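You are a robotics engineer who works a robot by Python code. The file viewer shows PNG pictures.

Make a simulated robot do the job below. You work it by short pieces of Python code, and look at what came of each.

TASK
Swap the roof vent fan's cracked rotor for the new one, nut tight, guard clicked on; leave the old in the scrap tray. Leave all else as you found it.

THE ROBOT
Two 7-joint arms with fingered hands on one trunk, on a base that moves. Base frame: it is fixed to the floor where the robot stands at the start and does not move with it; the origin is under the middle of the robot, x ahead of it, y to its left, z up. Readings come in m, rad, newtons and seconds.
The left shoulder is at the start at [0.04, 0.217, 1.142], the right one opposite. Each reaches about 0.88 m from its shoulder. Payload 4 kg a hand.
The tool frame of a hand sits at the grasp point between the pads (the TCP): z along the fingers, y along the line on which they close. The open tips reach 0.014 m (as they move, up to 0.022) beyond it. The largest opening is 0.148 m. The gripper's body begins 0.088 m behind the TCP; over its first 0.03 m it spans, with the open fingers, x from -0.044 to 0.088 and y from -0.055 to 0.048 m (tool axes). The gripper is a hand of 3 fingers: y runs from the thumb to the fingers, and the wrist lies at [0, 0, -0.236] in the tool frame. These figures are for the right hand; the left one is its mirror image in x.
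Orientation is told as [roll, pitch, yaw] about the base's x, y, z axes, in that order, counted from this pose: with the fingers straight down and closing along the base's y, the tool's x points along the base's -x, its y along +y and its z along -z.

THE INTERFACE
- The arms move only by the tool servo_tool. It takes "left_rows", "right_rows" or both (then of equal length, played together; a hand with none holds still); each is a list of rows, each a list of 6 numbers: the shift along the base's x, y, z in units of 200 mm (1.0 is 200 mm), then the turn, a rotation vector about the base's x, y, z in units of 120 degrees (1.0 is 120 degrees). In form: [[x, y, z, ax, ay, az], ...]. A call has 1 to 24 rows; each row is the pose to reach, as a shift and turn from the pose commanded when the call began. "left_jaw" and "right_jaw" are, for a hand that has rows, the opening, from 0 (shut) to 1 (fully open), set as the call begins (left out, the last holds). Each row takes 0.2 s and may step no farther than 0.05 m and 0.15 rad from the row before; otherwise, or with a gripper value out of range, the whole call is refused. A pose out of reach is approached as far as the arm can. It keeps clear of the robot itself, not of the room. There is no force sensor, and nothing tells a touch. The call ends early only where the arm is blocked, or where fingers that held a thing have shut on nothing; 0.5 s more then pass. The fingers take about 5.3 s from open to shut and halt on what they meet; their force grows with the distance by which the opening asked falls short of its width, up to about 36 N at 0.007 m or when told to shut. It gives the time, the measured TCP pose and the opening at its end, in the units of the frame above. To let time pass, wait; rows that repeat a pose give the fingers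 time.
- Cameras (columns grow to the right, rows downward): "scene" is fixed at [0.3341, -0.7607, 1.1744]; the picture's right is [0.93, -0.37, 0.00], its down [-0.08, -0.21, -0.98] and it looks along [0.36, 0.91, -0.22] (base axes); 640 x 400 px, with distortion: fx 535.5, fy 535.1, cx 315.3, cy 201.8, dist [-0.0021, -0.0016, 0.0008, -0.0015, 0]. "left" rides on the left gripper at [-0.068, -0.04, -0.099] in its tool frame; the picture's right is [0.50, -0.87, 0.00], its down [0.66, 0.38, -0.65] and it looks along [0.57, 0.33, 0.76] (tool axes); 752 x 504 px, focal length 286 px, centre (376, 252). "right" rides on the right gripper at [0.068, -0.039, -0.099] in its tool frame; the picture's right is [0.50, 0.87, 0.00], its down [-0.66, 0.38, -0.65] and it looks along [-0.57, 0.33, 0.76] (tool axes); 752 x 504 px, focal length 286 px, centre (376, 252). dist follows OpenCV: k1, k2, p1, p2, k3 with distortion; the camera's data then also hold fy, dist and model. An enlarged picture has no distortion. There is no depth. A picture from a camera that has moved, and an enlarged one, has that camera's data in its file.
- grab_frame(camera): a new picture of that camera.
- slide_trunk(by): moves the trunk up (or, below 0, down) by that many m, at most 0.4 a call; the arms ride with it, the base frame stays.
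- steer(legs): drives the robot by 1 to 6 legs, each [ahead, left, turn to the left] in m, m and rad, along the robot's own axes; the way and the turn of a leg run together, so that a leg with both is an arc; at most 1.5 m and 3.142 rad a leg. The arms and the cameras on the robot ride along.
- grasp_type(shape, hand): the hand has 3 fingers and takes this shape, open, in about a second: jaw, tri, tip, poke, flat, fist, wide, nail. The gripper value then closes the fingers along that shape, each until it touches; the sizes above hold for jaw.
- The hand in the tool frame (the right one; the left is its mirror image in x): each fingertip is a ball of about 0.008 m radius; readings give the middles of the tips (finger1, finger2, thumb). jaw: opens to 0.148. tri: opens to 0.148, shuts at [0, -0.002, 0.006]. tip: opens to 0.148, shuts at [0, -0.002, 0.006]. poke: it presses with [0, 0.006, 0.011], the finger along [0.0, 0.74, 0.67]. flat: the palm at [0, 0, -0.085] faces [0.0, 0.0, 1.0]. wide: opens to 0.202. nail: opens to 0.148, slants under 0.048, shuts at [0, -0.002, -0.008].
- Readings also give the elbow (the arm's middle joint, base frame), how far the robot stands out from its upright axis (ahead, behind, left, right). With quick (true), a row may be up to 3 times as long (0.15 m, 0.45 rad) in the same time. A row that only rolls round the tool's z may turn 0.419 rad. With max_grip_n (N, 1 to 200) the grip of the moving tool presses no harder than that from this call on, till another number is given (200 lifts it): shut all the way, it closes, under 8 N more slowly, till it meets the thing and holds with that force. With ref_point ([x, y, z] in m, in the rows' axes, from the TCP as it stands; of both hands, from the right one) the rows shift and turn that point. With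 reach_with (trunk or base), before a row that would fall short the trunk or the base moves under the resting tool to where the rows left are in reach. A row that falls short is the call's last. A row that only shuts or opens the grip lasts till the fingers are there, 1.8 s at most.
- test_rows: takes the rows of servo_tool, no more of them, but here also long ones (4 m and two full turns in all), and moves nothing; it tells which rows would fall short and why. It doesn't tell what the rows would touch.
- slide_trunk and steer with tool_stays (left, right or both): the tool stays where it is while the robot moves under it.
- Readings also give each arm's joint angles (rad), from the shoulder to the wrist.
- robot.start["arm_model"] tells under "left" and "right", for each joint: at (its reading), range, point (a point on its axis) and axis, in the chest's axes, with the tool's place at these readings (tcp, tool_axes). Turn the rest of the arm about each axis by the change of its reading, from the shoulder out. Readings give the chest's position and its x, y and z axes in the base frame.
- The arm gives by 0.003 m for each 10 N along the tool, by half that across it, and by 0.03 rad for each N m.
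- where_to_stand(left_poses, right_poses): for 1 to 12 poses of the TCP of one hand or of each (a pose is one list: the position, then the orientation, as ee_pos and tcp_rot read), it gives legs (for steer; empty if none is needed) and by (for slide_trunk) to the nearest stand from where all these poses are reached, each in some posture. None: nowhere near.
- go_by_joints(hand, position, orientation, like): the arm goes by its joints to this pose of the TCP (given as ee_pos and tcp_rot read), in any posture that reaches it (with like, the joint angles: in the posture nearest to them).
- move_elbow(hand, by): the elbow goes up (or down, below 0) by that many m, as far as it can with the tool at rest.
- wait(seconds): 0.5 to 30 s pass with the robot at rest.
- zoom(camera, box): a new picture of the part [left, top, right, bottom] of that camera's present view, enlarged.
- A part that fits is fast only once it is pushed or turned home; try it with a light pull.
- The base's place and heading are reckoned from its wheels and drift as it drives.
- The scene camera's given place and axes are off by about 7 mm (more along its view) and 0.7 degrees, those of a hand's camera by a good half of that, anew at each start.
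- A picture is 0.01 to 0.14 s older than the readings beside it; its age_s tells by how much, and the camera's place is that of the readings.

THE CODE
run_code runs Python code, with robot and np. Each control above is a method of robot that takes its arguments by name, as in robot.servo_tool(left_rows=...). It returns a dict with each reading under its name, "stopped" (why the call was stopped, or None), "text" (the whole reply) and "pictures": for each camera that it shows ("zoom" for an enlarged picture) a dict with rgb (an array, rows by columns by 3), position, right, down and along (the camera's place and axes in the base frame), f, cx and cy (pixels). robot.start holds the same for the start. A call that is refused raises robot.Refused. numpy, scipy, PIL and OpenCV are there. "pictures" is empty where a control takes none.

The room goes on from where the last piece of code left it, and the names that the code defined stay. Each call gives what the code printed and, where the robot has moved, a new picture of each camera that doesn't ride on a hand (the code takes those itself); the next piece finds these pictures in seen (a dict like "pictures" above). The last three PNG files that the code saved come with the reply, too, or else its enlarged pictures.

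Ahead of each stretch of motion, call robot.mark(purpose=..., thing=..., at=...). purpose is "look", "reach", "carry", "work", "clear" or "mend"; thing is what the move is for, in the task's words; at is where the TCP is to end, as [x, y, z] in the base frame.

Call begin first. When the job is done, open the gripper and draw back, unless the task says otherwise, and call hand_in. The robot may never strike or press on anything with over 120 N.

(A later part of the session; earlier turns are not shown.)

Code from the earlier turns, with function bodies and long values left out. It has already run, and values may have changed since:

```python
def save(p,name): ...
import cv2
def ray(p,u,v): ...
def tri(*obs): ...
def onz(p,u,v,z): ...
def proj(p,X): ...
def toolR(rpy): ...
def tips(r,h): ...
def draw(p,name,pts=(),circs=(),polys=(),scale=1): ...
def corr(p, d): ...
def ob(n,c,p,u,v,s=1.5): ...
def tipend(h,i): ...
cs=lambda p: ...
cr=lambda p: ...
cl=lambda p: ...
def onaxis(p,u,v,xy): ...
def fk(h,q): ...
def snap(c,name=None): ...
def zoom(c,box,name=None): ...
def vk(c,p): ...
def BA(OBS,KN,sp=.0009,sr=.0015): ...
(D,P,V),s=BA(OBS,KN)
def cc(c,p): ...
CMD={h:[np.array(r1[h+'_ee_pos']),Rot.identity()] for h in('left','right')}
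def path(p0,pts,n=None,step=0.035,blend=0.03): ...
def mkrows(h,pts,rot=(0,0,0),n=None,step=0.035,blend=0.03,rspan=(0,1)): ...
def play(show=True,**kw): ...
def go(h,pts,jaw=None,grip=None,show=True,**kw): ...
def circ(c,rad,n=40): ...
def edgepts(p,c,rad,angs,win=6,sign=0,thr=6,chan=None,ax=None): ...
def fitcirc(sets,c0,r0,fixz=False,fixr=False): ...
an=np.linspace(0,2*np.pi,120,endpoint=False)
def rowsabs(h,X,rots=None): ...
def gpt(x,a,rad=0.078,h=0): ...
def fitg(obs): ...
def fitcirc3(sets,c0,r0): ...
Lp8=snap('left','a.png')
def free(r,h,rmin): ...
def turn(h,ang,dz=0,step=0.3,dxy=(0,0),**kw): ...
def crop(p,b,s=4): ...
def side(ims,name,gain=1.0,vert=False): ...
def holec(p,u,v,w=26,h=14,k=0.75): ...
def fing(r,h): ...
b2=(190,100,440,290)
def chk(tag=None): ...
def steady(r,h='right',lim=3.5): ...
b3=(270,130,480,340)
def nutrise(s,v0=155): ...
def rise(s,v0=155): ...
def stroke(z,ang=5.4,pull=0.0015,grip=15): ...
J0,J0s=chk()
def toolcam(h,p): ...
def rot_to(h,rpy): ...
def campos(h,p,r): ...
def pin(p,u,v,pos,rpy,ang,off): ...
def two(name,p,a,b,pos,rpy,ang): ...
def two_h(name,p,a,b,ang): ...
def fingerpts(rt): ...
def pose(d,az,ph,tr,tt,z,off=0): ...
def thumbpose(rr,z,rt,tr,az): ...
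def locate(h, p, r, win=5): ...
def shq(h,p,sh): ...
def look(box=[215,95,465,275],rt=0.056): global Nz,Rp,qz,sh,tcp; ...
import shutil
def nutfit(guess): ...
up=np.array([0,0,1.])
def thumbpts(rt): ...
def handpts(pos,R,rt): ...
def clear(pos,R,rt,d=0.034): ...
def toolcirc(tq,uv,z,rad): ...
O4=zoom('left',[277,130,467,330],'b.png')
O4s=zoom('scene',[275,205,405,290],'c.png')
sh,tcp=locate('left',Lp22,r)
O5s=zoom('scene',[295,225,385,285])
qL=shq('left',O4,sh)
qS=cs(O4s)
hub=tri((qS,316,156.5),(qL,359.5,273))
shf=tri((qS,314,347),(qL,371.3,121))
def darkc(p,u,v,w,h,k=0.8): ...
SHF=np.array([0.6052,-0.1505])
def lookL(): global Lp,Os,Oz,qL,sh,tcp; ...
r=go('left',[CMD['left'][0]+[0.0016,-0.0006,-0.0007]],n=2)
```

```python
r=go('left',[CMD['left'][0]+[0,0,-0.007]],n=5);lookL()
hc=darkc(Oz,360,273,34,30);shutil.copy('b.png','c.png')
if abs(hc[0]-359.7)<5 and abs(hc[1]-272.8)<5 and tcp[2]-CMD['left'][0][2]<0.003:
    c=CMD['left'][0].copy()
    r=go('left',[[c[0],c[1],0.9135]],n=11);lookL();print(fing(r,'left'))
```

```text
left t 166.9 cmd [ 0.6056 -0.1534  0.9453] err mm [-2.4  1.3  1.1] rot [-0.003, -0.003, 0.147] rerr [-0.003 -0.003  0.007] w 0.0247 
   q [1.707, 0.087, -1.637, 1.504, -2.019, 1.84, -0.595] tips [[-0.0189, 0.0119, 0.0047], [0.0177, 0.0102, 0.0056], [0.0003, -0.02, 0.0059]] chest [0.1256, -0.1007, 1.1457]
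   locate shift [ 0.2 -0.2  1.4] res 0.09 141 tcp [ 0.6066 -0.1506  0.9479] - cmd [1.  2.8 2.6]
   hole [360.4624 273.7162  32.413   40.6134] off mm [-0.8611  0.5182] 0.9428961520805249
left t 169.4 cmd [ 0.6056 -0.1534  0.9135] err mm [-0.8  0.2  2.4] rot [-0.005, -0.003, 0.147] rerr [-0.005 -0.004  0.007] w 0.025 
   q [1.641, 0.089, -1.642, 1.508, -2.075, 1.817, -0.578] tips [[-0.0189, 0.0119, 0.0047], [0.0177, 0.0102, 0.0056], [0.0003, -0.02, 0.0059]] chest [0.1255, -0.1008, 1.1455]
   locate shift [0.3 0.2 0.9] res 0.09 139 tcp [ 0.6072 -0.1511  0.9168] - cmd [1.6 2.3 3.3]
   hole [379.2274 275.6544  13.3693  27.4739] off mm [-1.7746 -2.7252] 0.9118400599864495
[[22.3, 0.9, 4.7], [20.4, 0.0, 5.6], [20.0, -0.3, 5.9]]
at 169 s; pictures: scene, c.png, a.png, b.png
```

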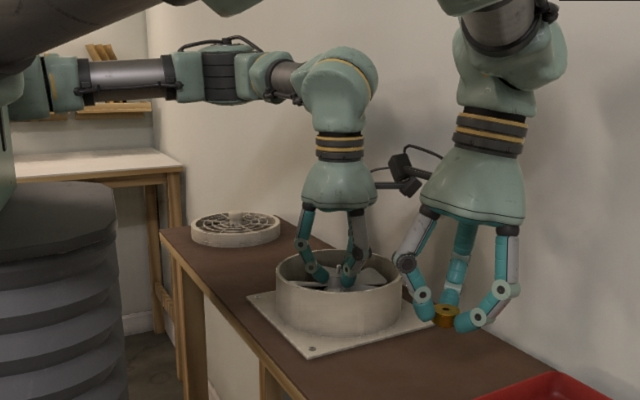

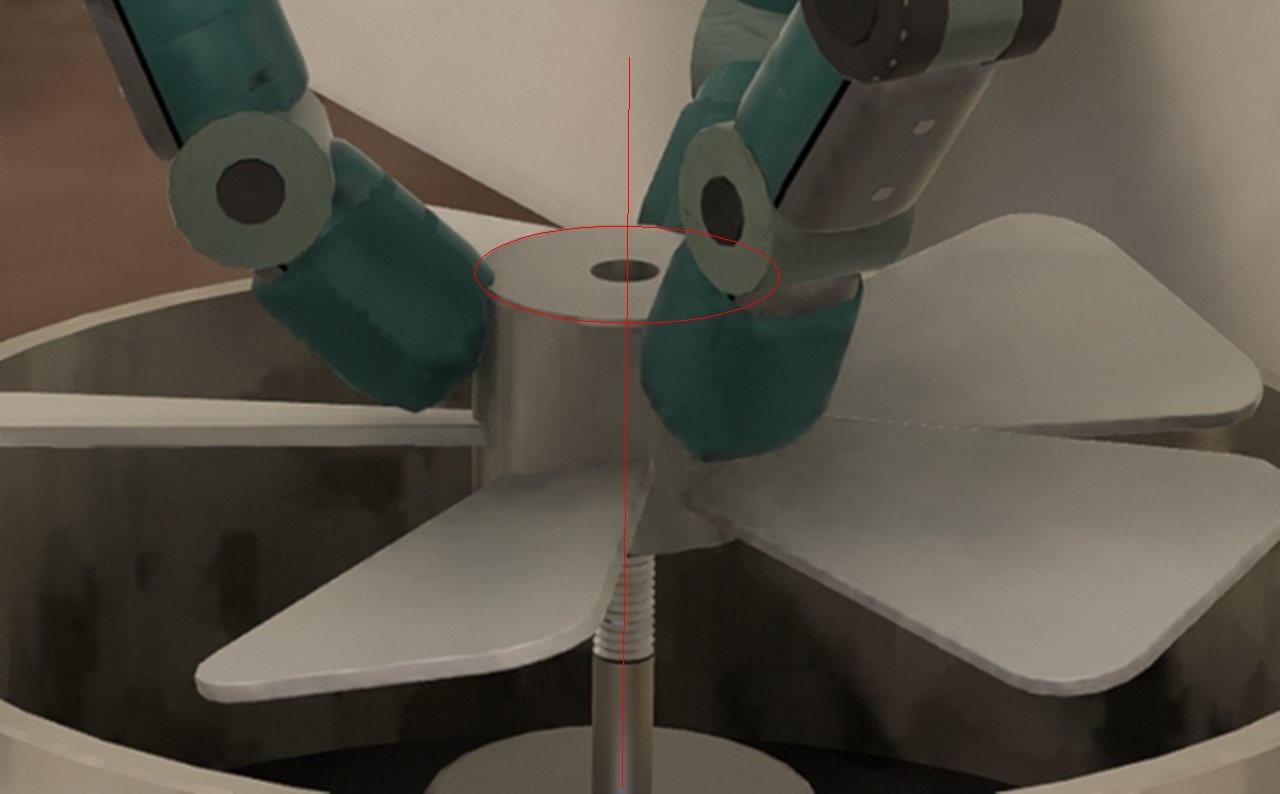

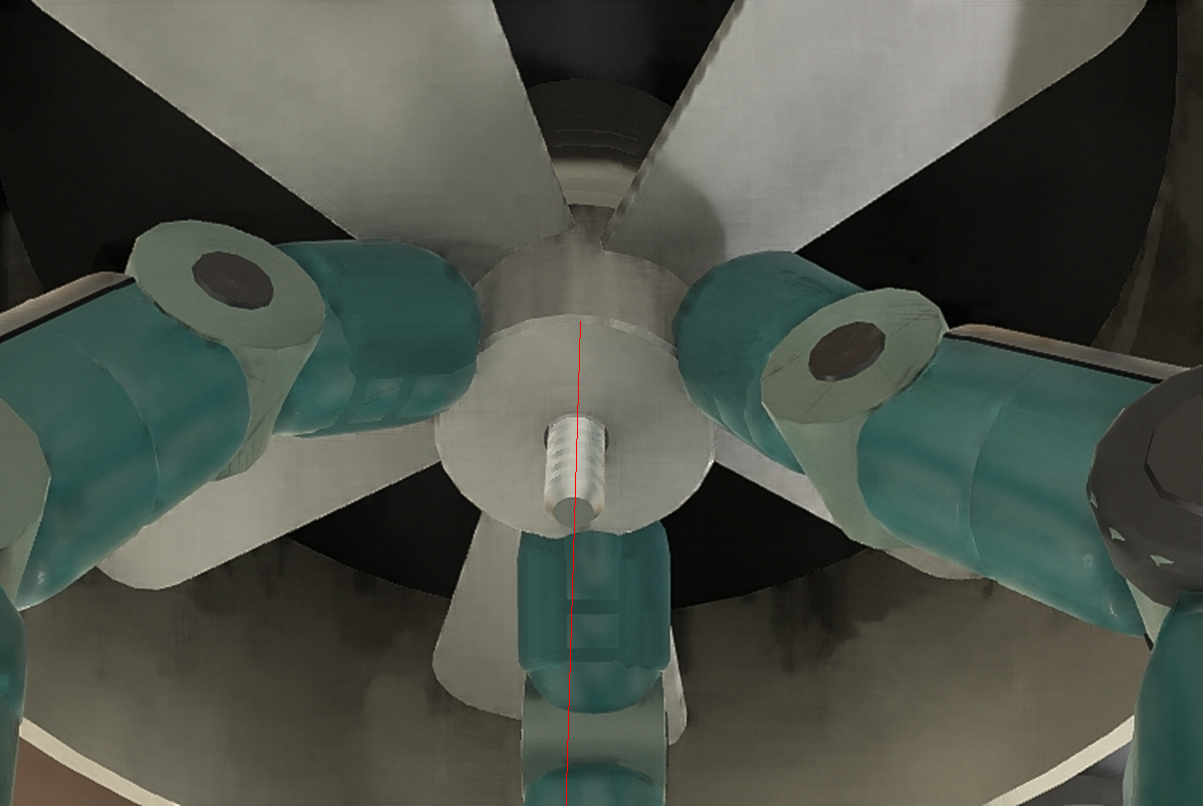

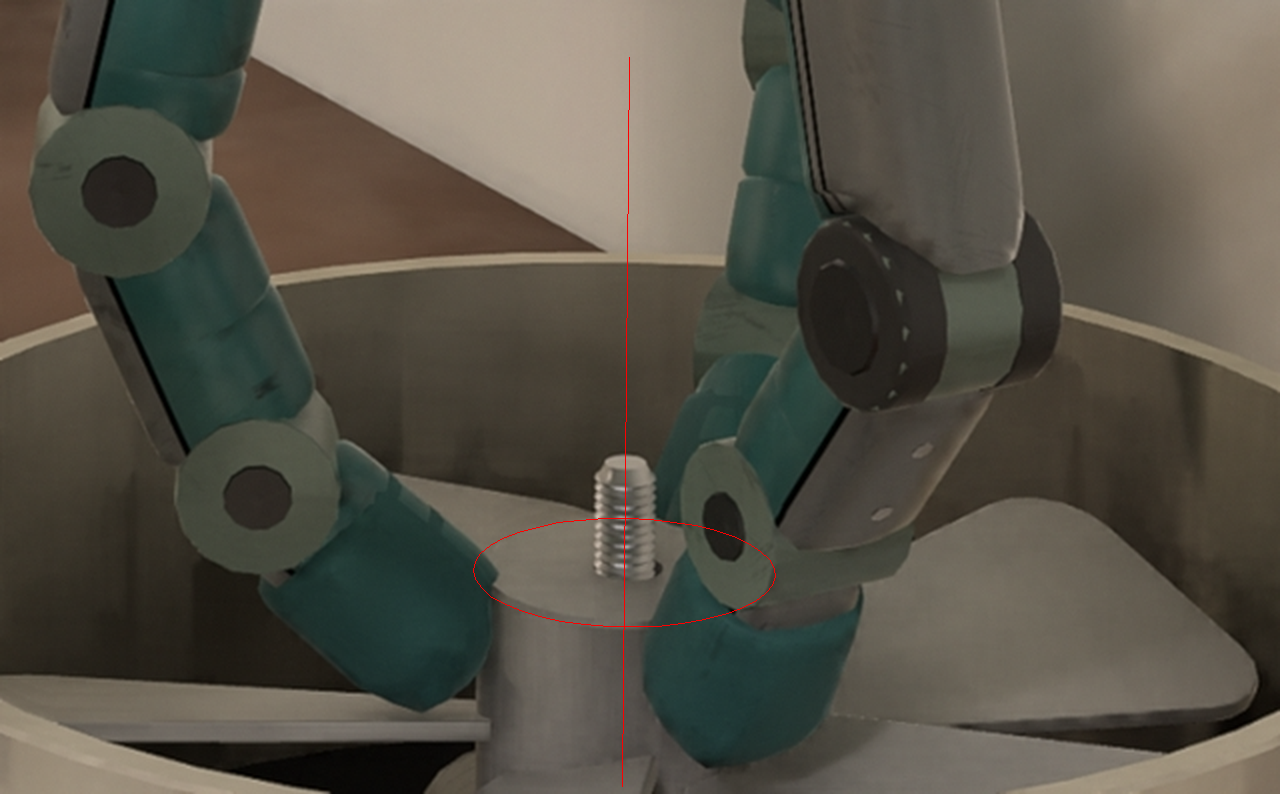

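```python
q=corr(Lp8,D['left']);c0=np.array([0.561,0.249,0.883]);E=edgepts(q,c0,0.0868,an,win=8,sign=-1,thr=4);g=fitcirc([(q,E)],c0,0.0868,fixr=True);print(g);GD=g[0][:3]
robot.mark(purpose='clear',thing='new rotor',at=[0.6056,-0.1534,0.97])
r=play(left_rows=[[0]*6],left_jaw=0.045/0.148);print(fing(r,'left'))
if np.array(fing(r,'left'))[:,0].min()>0.027:
    c=CMD['left'][0].copy()
    robot.mark(purpose='clear',thing='new rotor',at=[float(GD[0]),float(GD[1]),0.935])
    r=go('left',[[c[0],c[1],0.975],[GD[0],GD[1]-0.001,0.965],[GD[0],GD[1]-0.001,0.935]],rot=(0,0,-0.14),jaw=0.058,n=18,blend=0.03,rspan=(0.2,1))
Lp23=snap('left','a.png');r23=r;Q0=zoom('scene',[290,235,390,300]);side([crop(J0s,(160,140,480,370),2),crop(Q0,(160,140,480,370),2)],'b.png',1.6)
Nz=zoom('right',[270,120,490,290]);print(holec(Nz,382,328,40,40))
Q1=zoom('scene',[400,285,490,345],'c.png')
```

```text
(array([0.5653, 0.2496, 0.8839, 0.0868]), np.float64(0.11041642594478845), 80)
left t 171.1 cmd [ 0.6056 -0.1534  0.9135] err mm [-1.   0.6  2. ] rot [-0.003, -0.005, 0.147] rerr [-0.002 -0.005  0.007] w 0.0507 
   q [1.641, 0.087, -1.644, 1.508, -2.075, 1.817, -0.578] tips [[-0.0312, 0.0181, 0.0058], [0.0302, 0.017, 0.0058], [0.0002, -0.0309, 0.0054]] chest [0.1251, -0.1007, 1.1455]
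[[36.1, 0.1, 5.8], [34.7, 0.4, 5.8], [30.9, -0.2, 5.4]]
left t 176.0 cmd [0.5653 0.2486 0.935 ] err mm [0.  0.9 2.1] rot [-0.007, -0.002, 0.002] rerr [-0.007 -0.002  0.002] w 0.0579 
   q [1.819, 1.105, -1.808, 1.929, -2.047, 1.827, -1.333] tips [[-0.0313, 0.0192, 0.0061], [0.0323, 0.0191, 0.0055], [-0.0008, -0.0375, 0.0064]] chest [0.1243, -0.0984, 1.146]
[384.8671 333.1737  37.6294  44.2601]
at 176 s; pictures: scene, a.png, b.png, c.png
```

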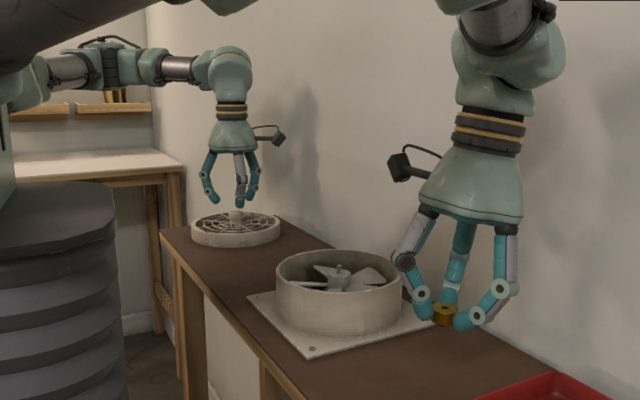

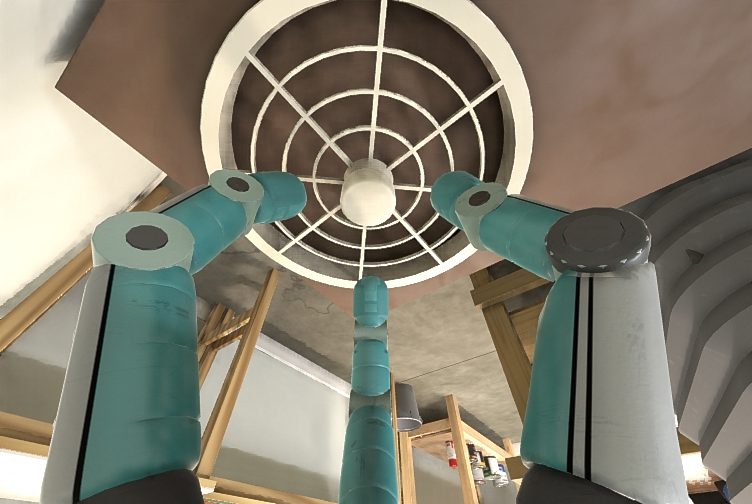

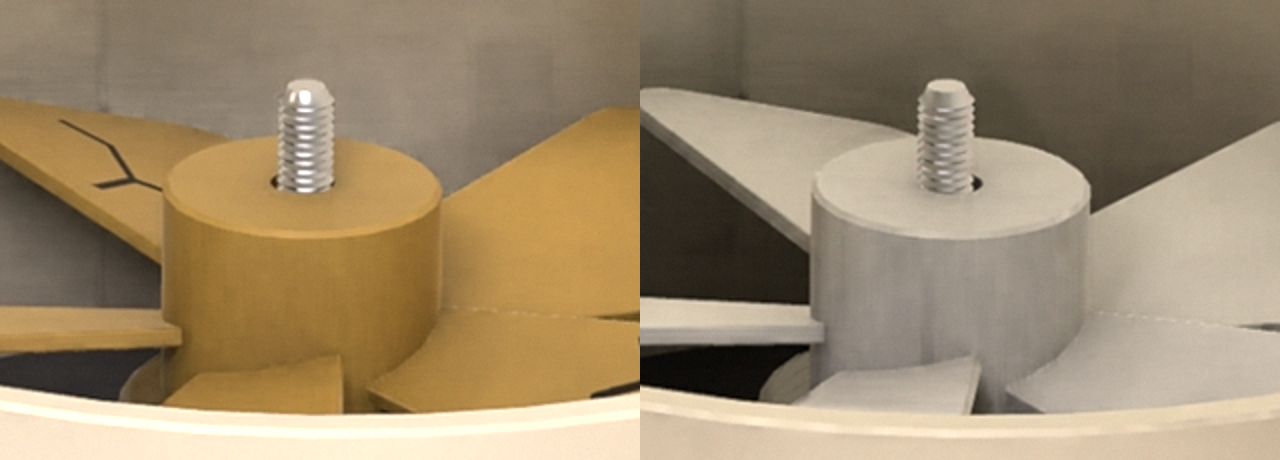

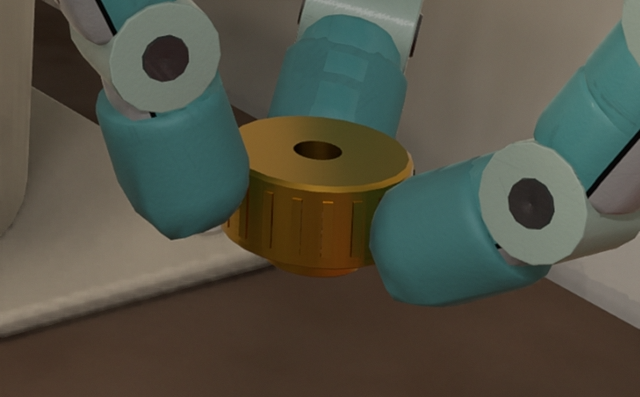

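```python
robot.mark(purpose='carry',thing='nut',at=[0.6065,-0.1505,0.933])
rows=mkrows('right',[[0.6062,-0.1505,0.964],[0.6062,-0.1505,0.950]],rot=(0,0,0.45),n=14,blend=0.03,rspan=(0.2,0.9))
t=robot.test_rows(right_rows=rows)['text'];print(t)
if t.startswith('every'): r=play(right_rows=rows);print(fing(r,'right'))
def lookN():
    global Rp,Nz,Ns,sh,tcp,qz,NT
    Rp=snap('right');sh,tcp=locate('right',Rp,r);Nz=zoom('right',[270,120,490,290]);Ns=zoom('scene',[295,230,385,290]);qz=shq('right',Nz,sh)
    hc=holec(Nz,385,330,40,40);X=onz(qz,hc[0],hc[1],tcp[2]);uv=proj(cs(Ns),X);hs=darkc(Ns,int(uv[0]),int(uv[1]),30,14,0.75)
    NT,e=tri((qz,*hc[:2]),(cs(Ns),*hs[:2]));print('   hole',hc.round(1),hs.round(1),'top',NT,e,'off mm',(NT[:2]-SHF)*1e3)
    axl=[np.array([[*SHF,0.905],[*SHF,0.96]])]
    draw(qz,'a.png',polys=axl+[circ(NT,.013),circ(NT-up*.0125,.013),circ(np.r_[SHF,0.9115],.015)],scale=1.6);draw(cs(Ns),'b.png',polys=axl+[circ(NT,.013),circ(NT-up*.0165,.0068)],scale=2)
lookN()
```

```text
every row is in reach
right fingertips at the last pose, as now bent (base frame): [[0.61, -0.132, 0.943], [0.618, -0.164, 0.945], [0.587, -0.155, 0.948]]
right t 180.3 cmd [ 0.6062 -0.1505  0.95  ] err mm [ 0.3 -0.6  0. ] rot [-0.178, 0.002, -1.324] rerr [0.009 0.002 0.003] w 0.0282 
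   q [1.925, 0.232, -2.018, 1.508, -1.534, 1.632, -2.777] tips [[0.0159, 0.0095, 0.0042], [-0.0172, 0.0094, 0.0048], [0.0, -0.0195, 0.0055]] chest [0.1247, -0.0979, 1.1464]
[[18.5, 0.3, 4.2], [19.6, 0.5, 4.8], [19.5, -0.0, 5.5]]
   locate shift [ 0.2 -0.6  0.1] res 0.16 184 tcp [ 0.6064 -0.1499  0.9491] - cmd [ 0.2  0.6 -0.9]
   hole [384.  335.6  34.9  44. ] [311.4 113.5  11.9  35.3] top [ 0.6047 -0.1512  0.9481] [0.0003, 0.0003] off mm [-0.4969 -0.6773]
at 180 s; pictures: scene, a.png, b.png
```

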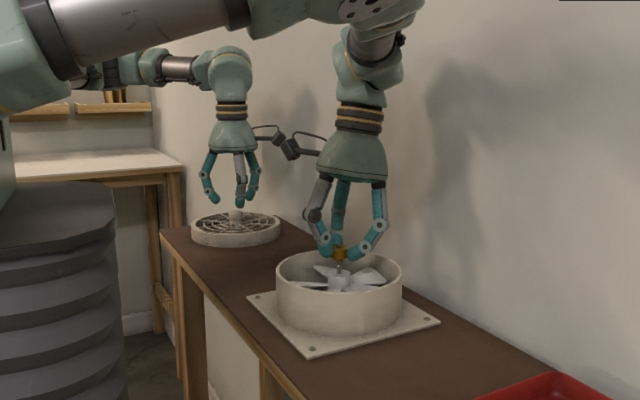

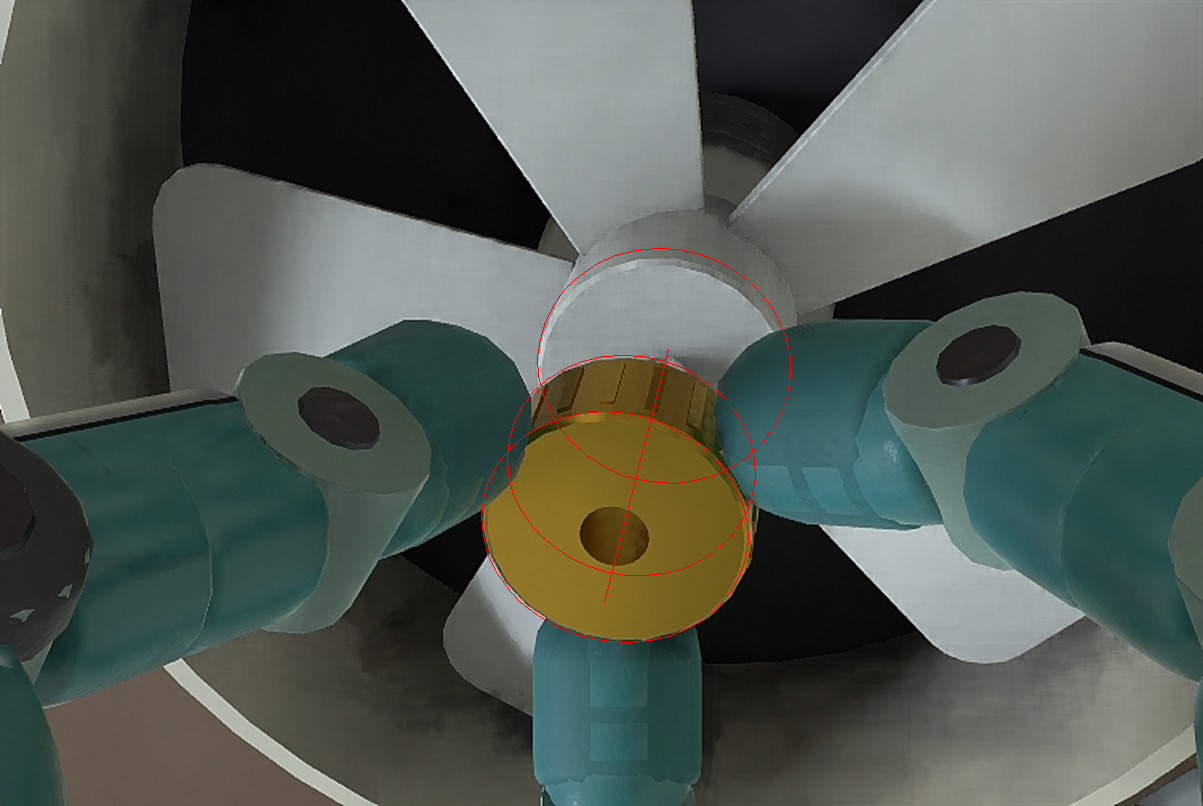

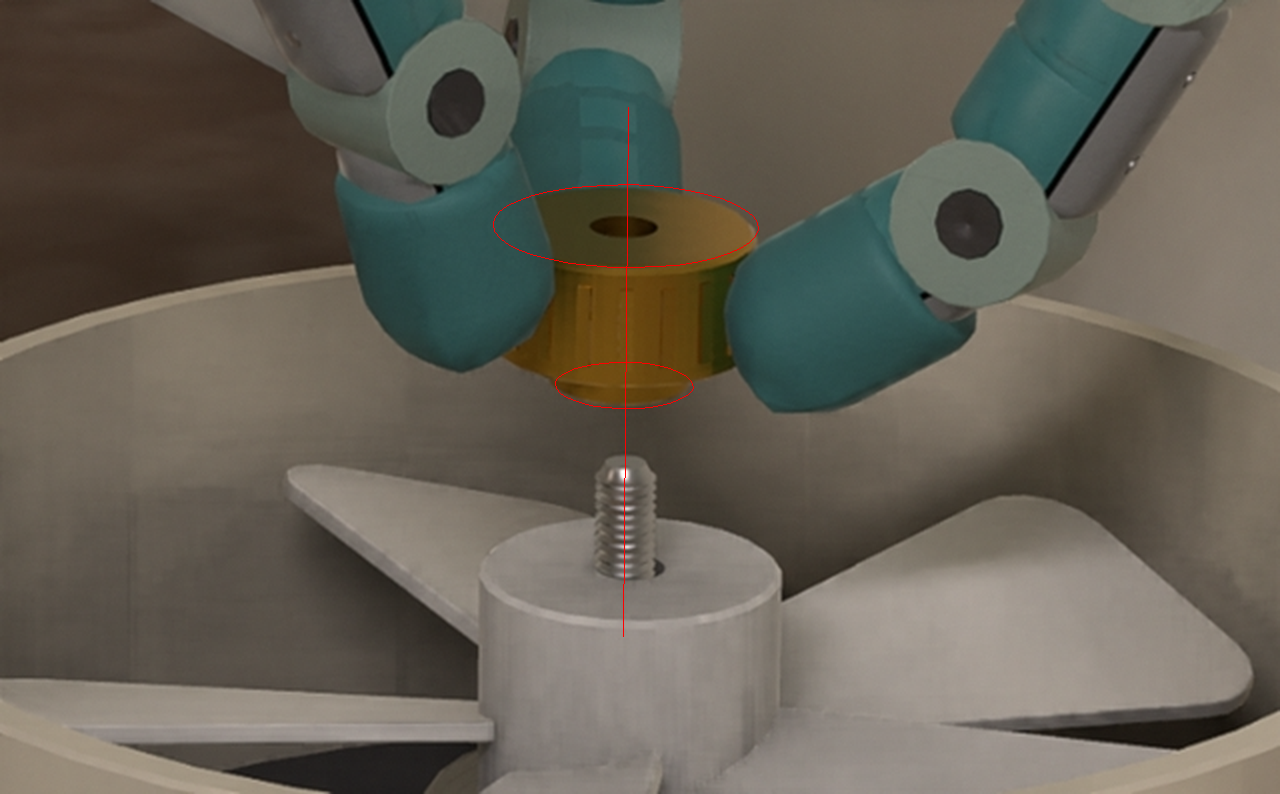

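```python
r=go('right',[CMD['right'][0]+[0.0004,0.0007,-0.0072]],n=5);lookN()
```

```text
right t 181.7 cmd [ 0.6066 -0.1498  0.9428] err mm [ 0.9  0.6 -0.8] rot [-0.178, 0.002, -1.324] rerr [0.009 0.002 0.003] w 0.0282 
   q [1.913, 0.229, -2.019, 1.504, -1.539, 1.623, -2.772] tips [[0.0159, 0.0095, 0.0042], [-0.0163, 0.0088, 0.0042], [0.0, -0.0195, 0.0055]] chest [0.1247, -0.0978, 1.1464]
   locate shift [-1.3  1.3  0.3] res 0.15 178 tcp [ 0.607  -0.149   0.9423] - cmd [ 0.4  0.8 -0.5]
   hole [383.6 334.3  35.8  43.9] [312.3 143.5  11.2  34.3] top [ 0.6053 -0.1502  0.9415] [0.0002, 0.0002] off mm [0.0831 0.2814]
at 182 s; pictures: scene, a.png, b.png
```

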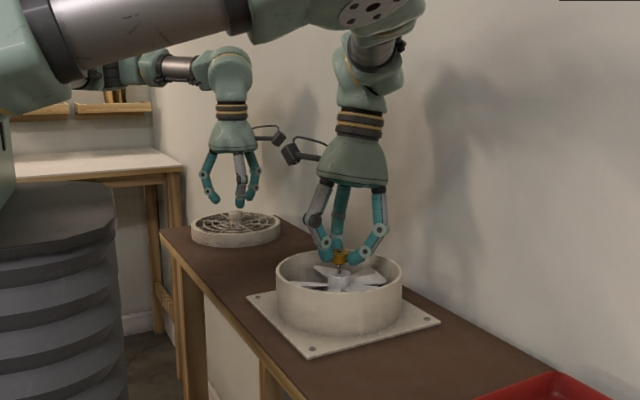

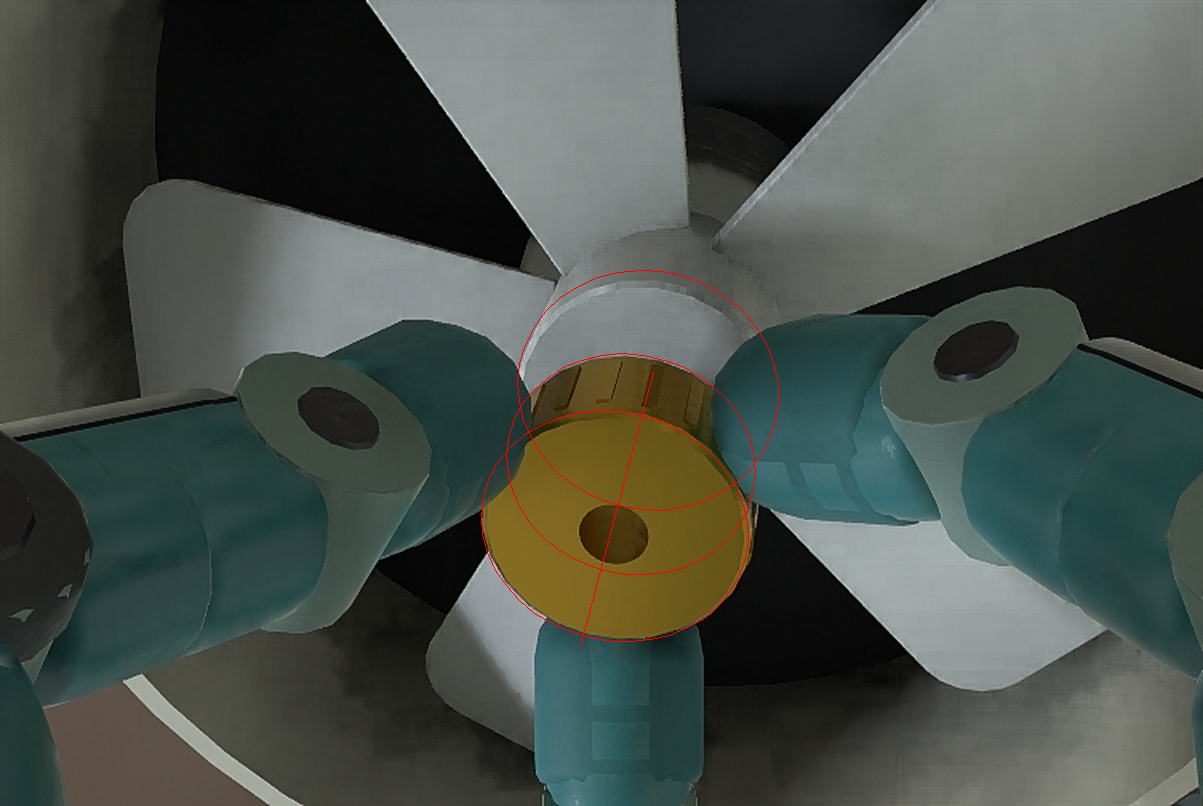

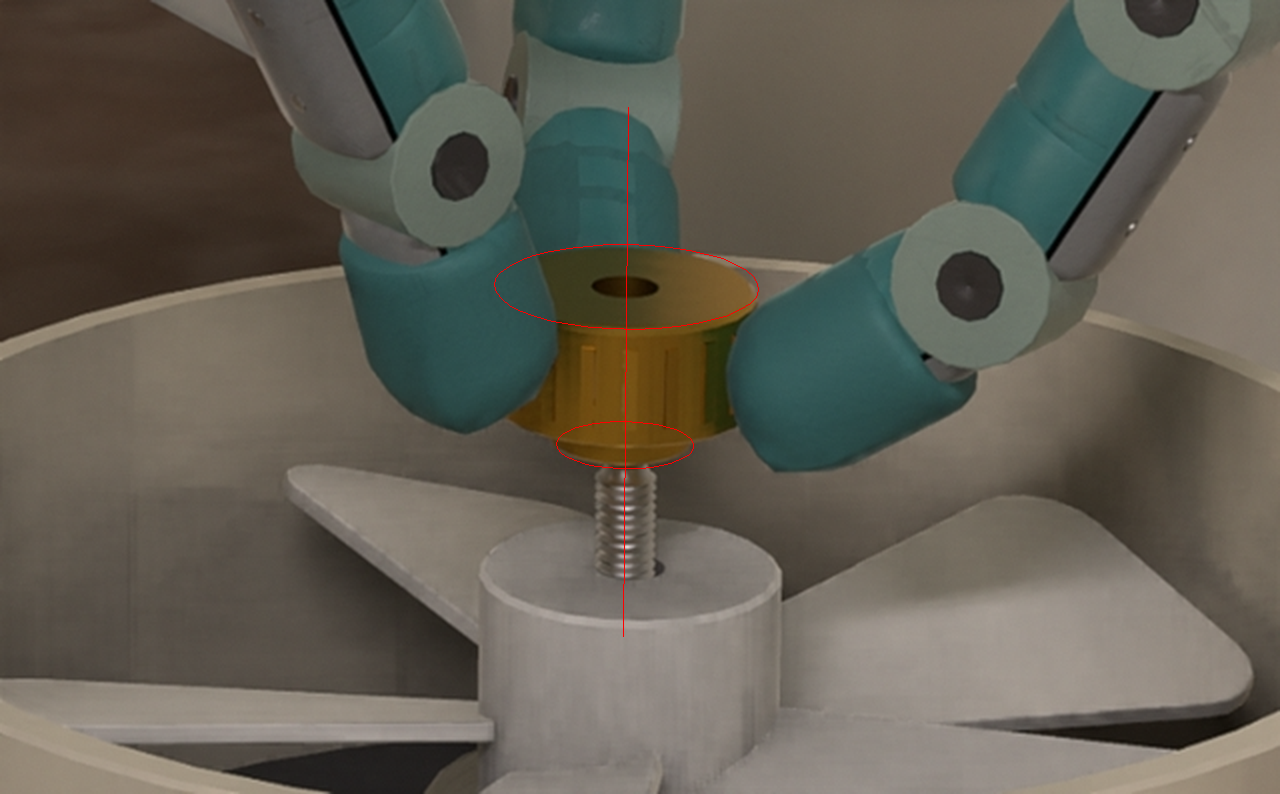

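```python
r=go('right',[CMD['right'][0]+[0,-0.0001,-0.005]],n=4);lookN();shutil.copy('b.png','c.png')
if NT[2]<0.9378 and np.linalg.norm(NT[:2]-SHF)<0.0012:
    r=go('right',[CMD['right'][0]+[0,0,-0.0048]],n=4);lookN()
print(fing(r,'right'))
Q2=zoom('scene',[290,235,390,300]);print(rise(Q2,140))
```

```text
right t 182.8 cmd [ 0.6066 -0.1499  0.9378] err mm [ 0.1 -0.9 -0.8] rot [-0.178, 0.002, -1.325] rerr [0.009 0.002 0.002] w 0.0283 
   q [1.906, 0.229, -2.021, 1.508, -1.543, 1.614, -2.765] tips [[0.0159, 0.0095, 0.0042], [-0.0163, 0.0088, 0.0042], [0.0, -0.0195, 0.0055]] chest [0.1246, -0.098, 1.1464]
   locate shift [-0.6 -0.3 -1.4] res 0.07 168 tcp [ 0.6069 -0.1493  0.9379] - cmd [0.3 0.6 0.1]
   hole [383.4 335.2  37.3  44.1] [310.8 164.1  10.8  34.2] top [ 0.605  -0.1504  0.9374] [0.0003, 0.0003] off mm [-0.213   0.0817]
right t 183.7 cmd [ 0.6066 -0.1499  0.933 ] err mm [ 0.1 -0.4  1.2] rot [-0.178, 0.002, -1.324] rerr [0.009 0.002 0.003] w 0.0283 
   q [1.897, 0.229, -2.025, 1.508, -1.546, 1.607, -2.761] tips [[0.0159, 0.0095, 0.0042], [-0.0174, 0.0093, 0.0038], [0.0008, -0.0195, 0.005]] chest [0.1245, -0.0982, 1.1464]
   locate shift [-1.6 -0.6  0.6] res 0.07 162 tcp [ 0.6072 -0.1498  0.9335] - cmd [0.6 0.1 0.5]
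   hole [382.4 335.2  37.2  44.1] [313.2 186.9  11.2  34.2] top [ 0.6053 -0.1511  0.9328] [0.0003, 0.0003] off mm [ 0.0632 -0.5609]
[[18.5, 0.3, 4.2], [19.7, 0.6, 3.8], [19.5, 0.8, 5.0]]
3.96
at 184 s; pictures: scene, c.png, a.png, b.png
```

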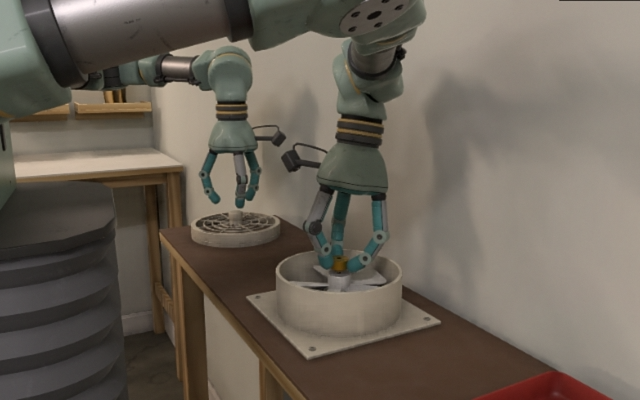

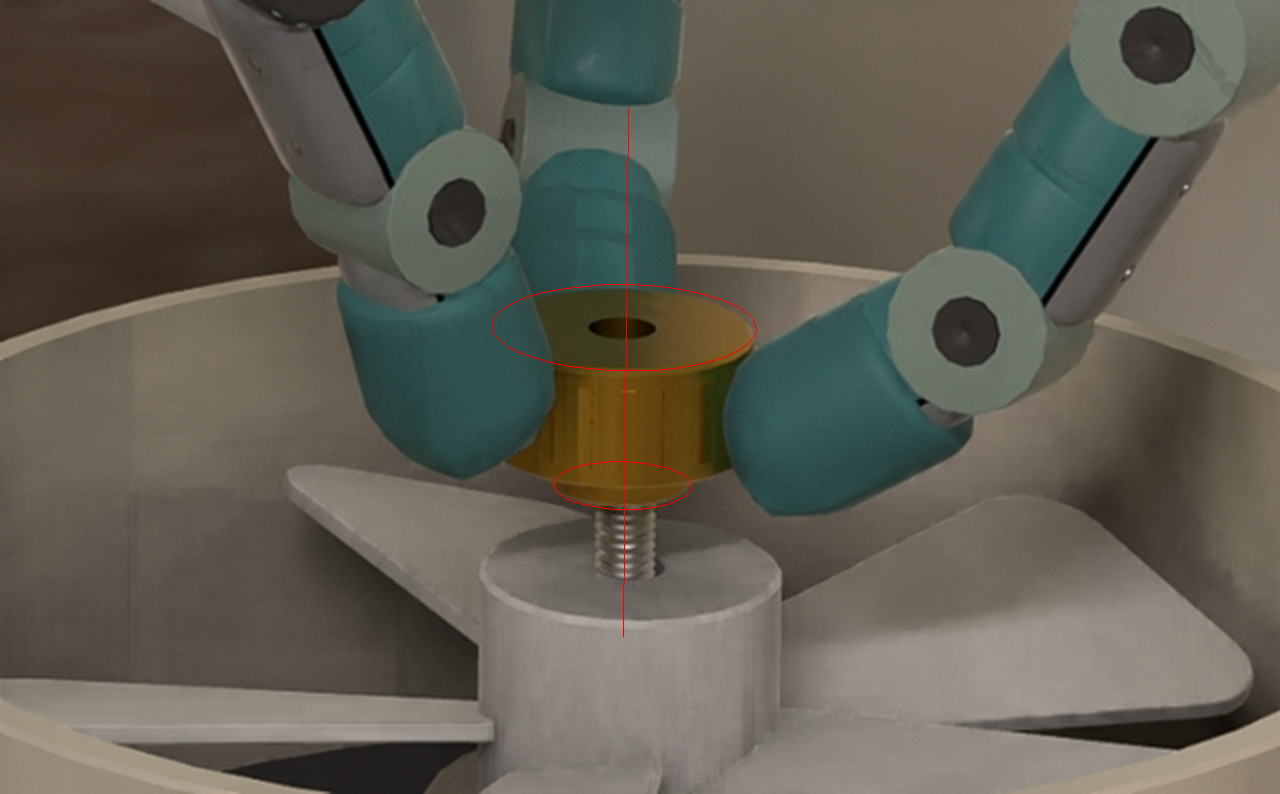

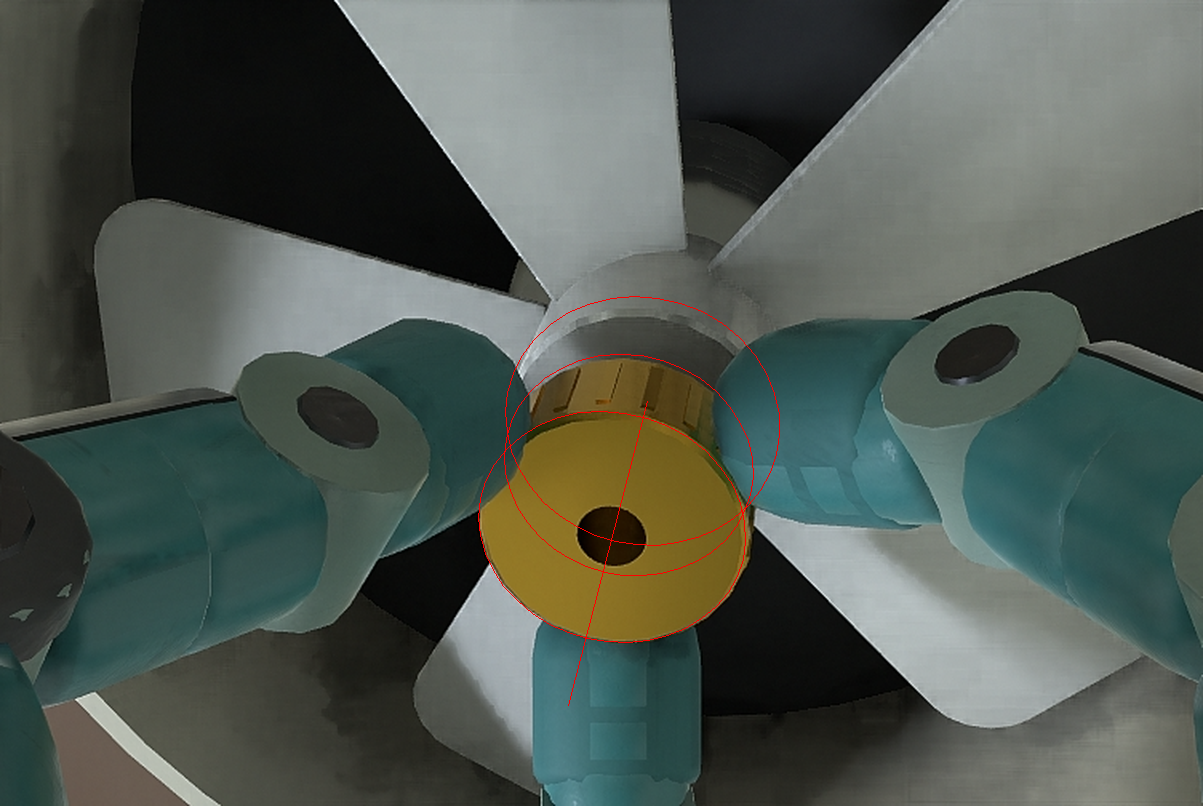

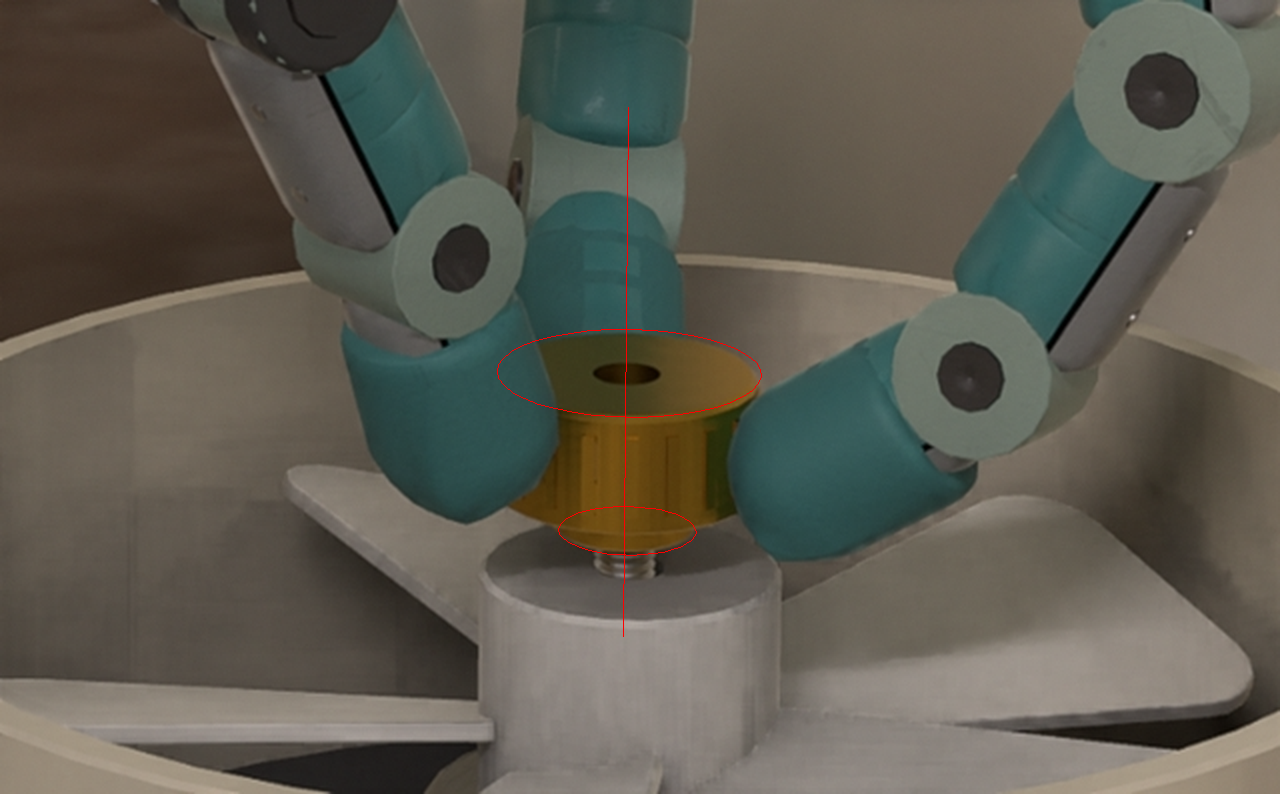

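```python
robot.mark(purpose='work',thing='nut',at=[0.6056,-0.1512,0.931])
NXY=np.array([0.6052,-0.1511])
c=CMD['right'][0].copy();tg=np.r_[NXY,0.9345];rv=rot_to('right',[0,0,-1.2])
ks_=[0,0,0,0.12,0.35,0.65,0.88,1]
r=play(right_rows=rowsabs('right',[c+(tg-c)*k for k in ks_],[rv*k for k in ks_]),right_jaw=0.043/0.148);print(fing(r,'right'))
Rp=snap('right');sh,tcp=locate('right',Rp,r)
Q3,Q3s=chk('q');print(rise(Q3s,142))
```

```text
right t 186.8 cmd [ 0.6052 -0.1511  0.9345] err mm [-1.  -0.2  0.7] rot [-0.003, 0.003, -1.201] rerr [ 0.002  0.004 -0.001] w 0.043 
   q [1.939, 0.297, -2.021, 1.719, -1.658, 1.422, -2.637] tips [[0.025, 0.0143, 0.006], [-0.0259, 0.014, 0.0066], [0.0, -0.0293, 0.0056]] chest [0.1243, -0.0964, 1.1454]
[[28.8, -0.1, 6.0], [29.4, 0.8, 6.6], [29.3, -0.0, 5.6]]
   locate shift [-0.3 -0.3 -0.1] res 0.07 155 tcp [ 0.6047 -0.1505  0.9343] - cmd [-0.5  0.6 -0.2]
   hole in hand [380.9 263.9  29.9  37.5]
3.98
at 187 s; pictures: scene, qh.png, qs.png
```

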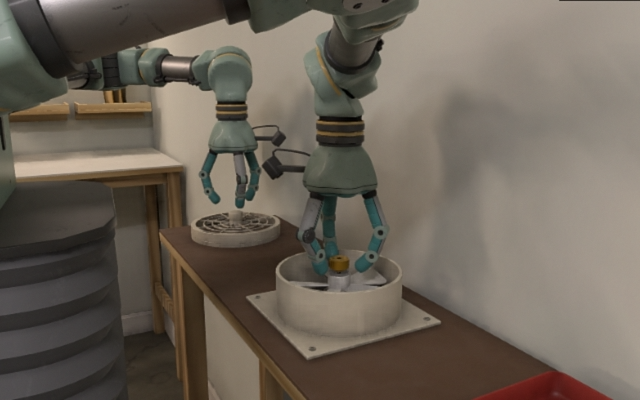

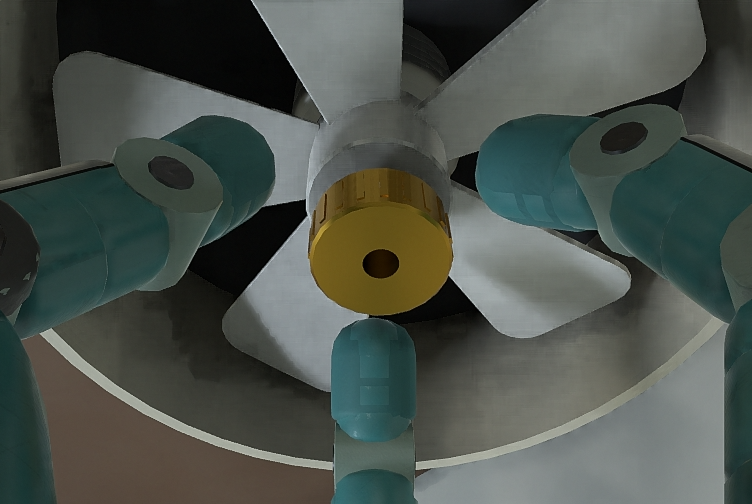

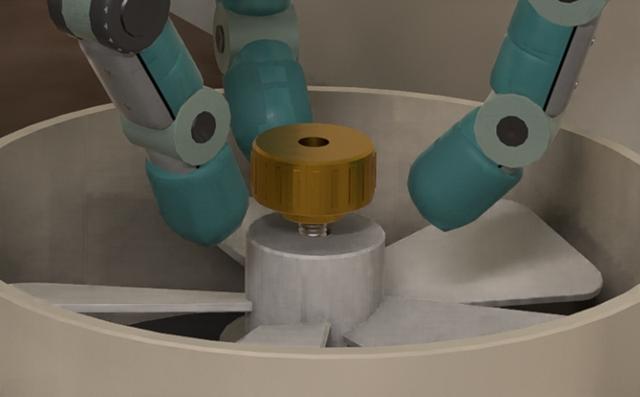

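```python
NXY=np.array([0.6057,-0.1509])
r=play(right_rows=rowsabs('right',[[*NXY,0.9345]]*4),right_jaw=0.016/0.148,max_grip_n=8);print(fing(r,'right'));Q4,Q4s=chk()
if steady(r):
    r=turn('right',-1.6,-0.0008,step=0.16);print(fing(r,'right'))
Q5,Q5s=chk();rs=rise(Q5s,143);print(rise(Q4s,142),rs)
Q6,Q6s=Q5,Q5s
if steady(r) and rs<3.85:
    r=turn('right',-3.8,-0.0004,step=0.24);print(fing(r,'right'));Q6,Q6s=chk();rs=rise(Q6s,146);print(rs)
side([crop(p,b3,2) for p in (Q4,Q5,Q6)],'a.png',1.6);side([crop(p,b2,2) for p in (Q4s,Q5s,Q6s)],'b.png',1.8)
```

```text
right t 188.2 cmd [ 0.6057 -0.1509  0.9345] err mm [-0.9 -0.2 -0.5] rot [-0.004, 0.003, -1.201] rerr [ 0.001  0.005 -0.001] w 0.024 
   q [1.937, 0.295, -2.021, 1.716, -1.658, 1.422, -2.639] tips [[0.0154, 0.009, 0.0053], [-0.0163, 0.0096, 0.0059], [0.0003, -0.0181, 0.0051]] chest [0.1247, -0.0964, 1.1454]
[[17.8, 0.1, 5.3], [18.9, -0.2, 5.9], [18.1, 0.3, 5.1]]
   hole in hand [377.3 263.5  30.3  37.7]
right t 190.9 cmd [ 0.6057 -0.1509  0.9337] err mm [-0.4 -0.1  0. ] rot [0.001, -0.005, -2.798] rerr [-0.003  0.004  0.002] w 0.024 
   q [1.902, 0.307, -1.97, 1.712, -1.716, 1.48, -1.047] tips [[0.0154, 0.009, 0.0053], [-0.0178, 0.0092, 0.0058], [0.0003, -0.0181, 0.0051]] chest [0.1241, -0.0965, 1.1454]
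[[17.8, 0.1, 5.3], [20.0, 0.9, 5.8], [18.1, 0.3, 5.1]]
   hole in hand [364.2 273.5  38.6  63.5]
3.97 3.76
right t 194.8 cmd [ 0.6057 -0.1509  0.9333] err mm [-0.7 -1.5  0.2] rot [-0.004, 0.003, -0.312] rerr [-0.003  0.004  0.005] w 0.0248 
   q [1.747, 0.349, -1.751, 1.714, -1.953, 1.724, 2.693] tips [[0.0154, 0.009, 0.0053], [-0.0155, 0.0089, 0.0063], [0.0003, -0.0181, 0.0051]] chest [0.1242, -0.0984, 1.147]
[[17.8, 0.1, 5.3], [17.9, 0.0, 6.3], [18.1, 0.3, 5.1]]
   hole in hand [377.1 263.5  30.1  37.7]
3.75
at 195 s; pictures: scene, a.png, b.png
```

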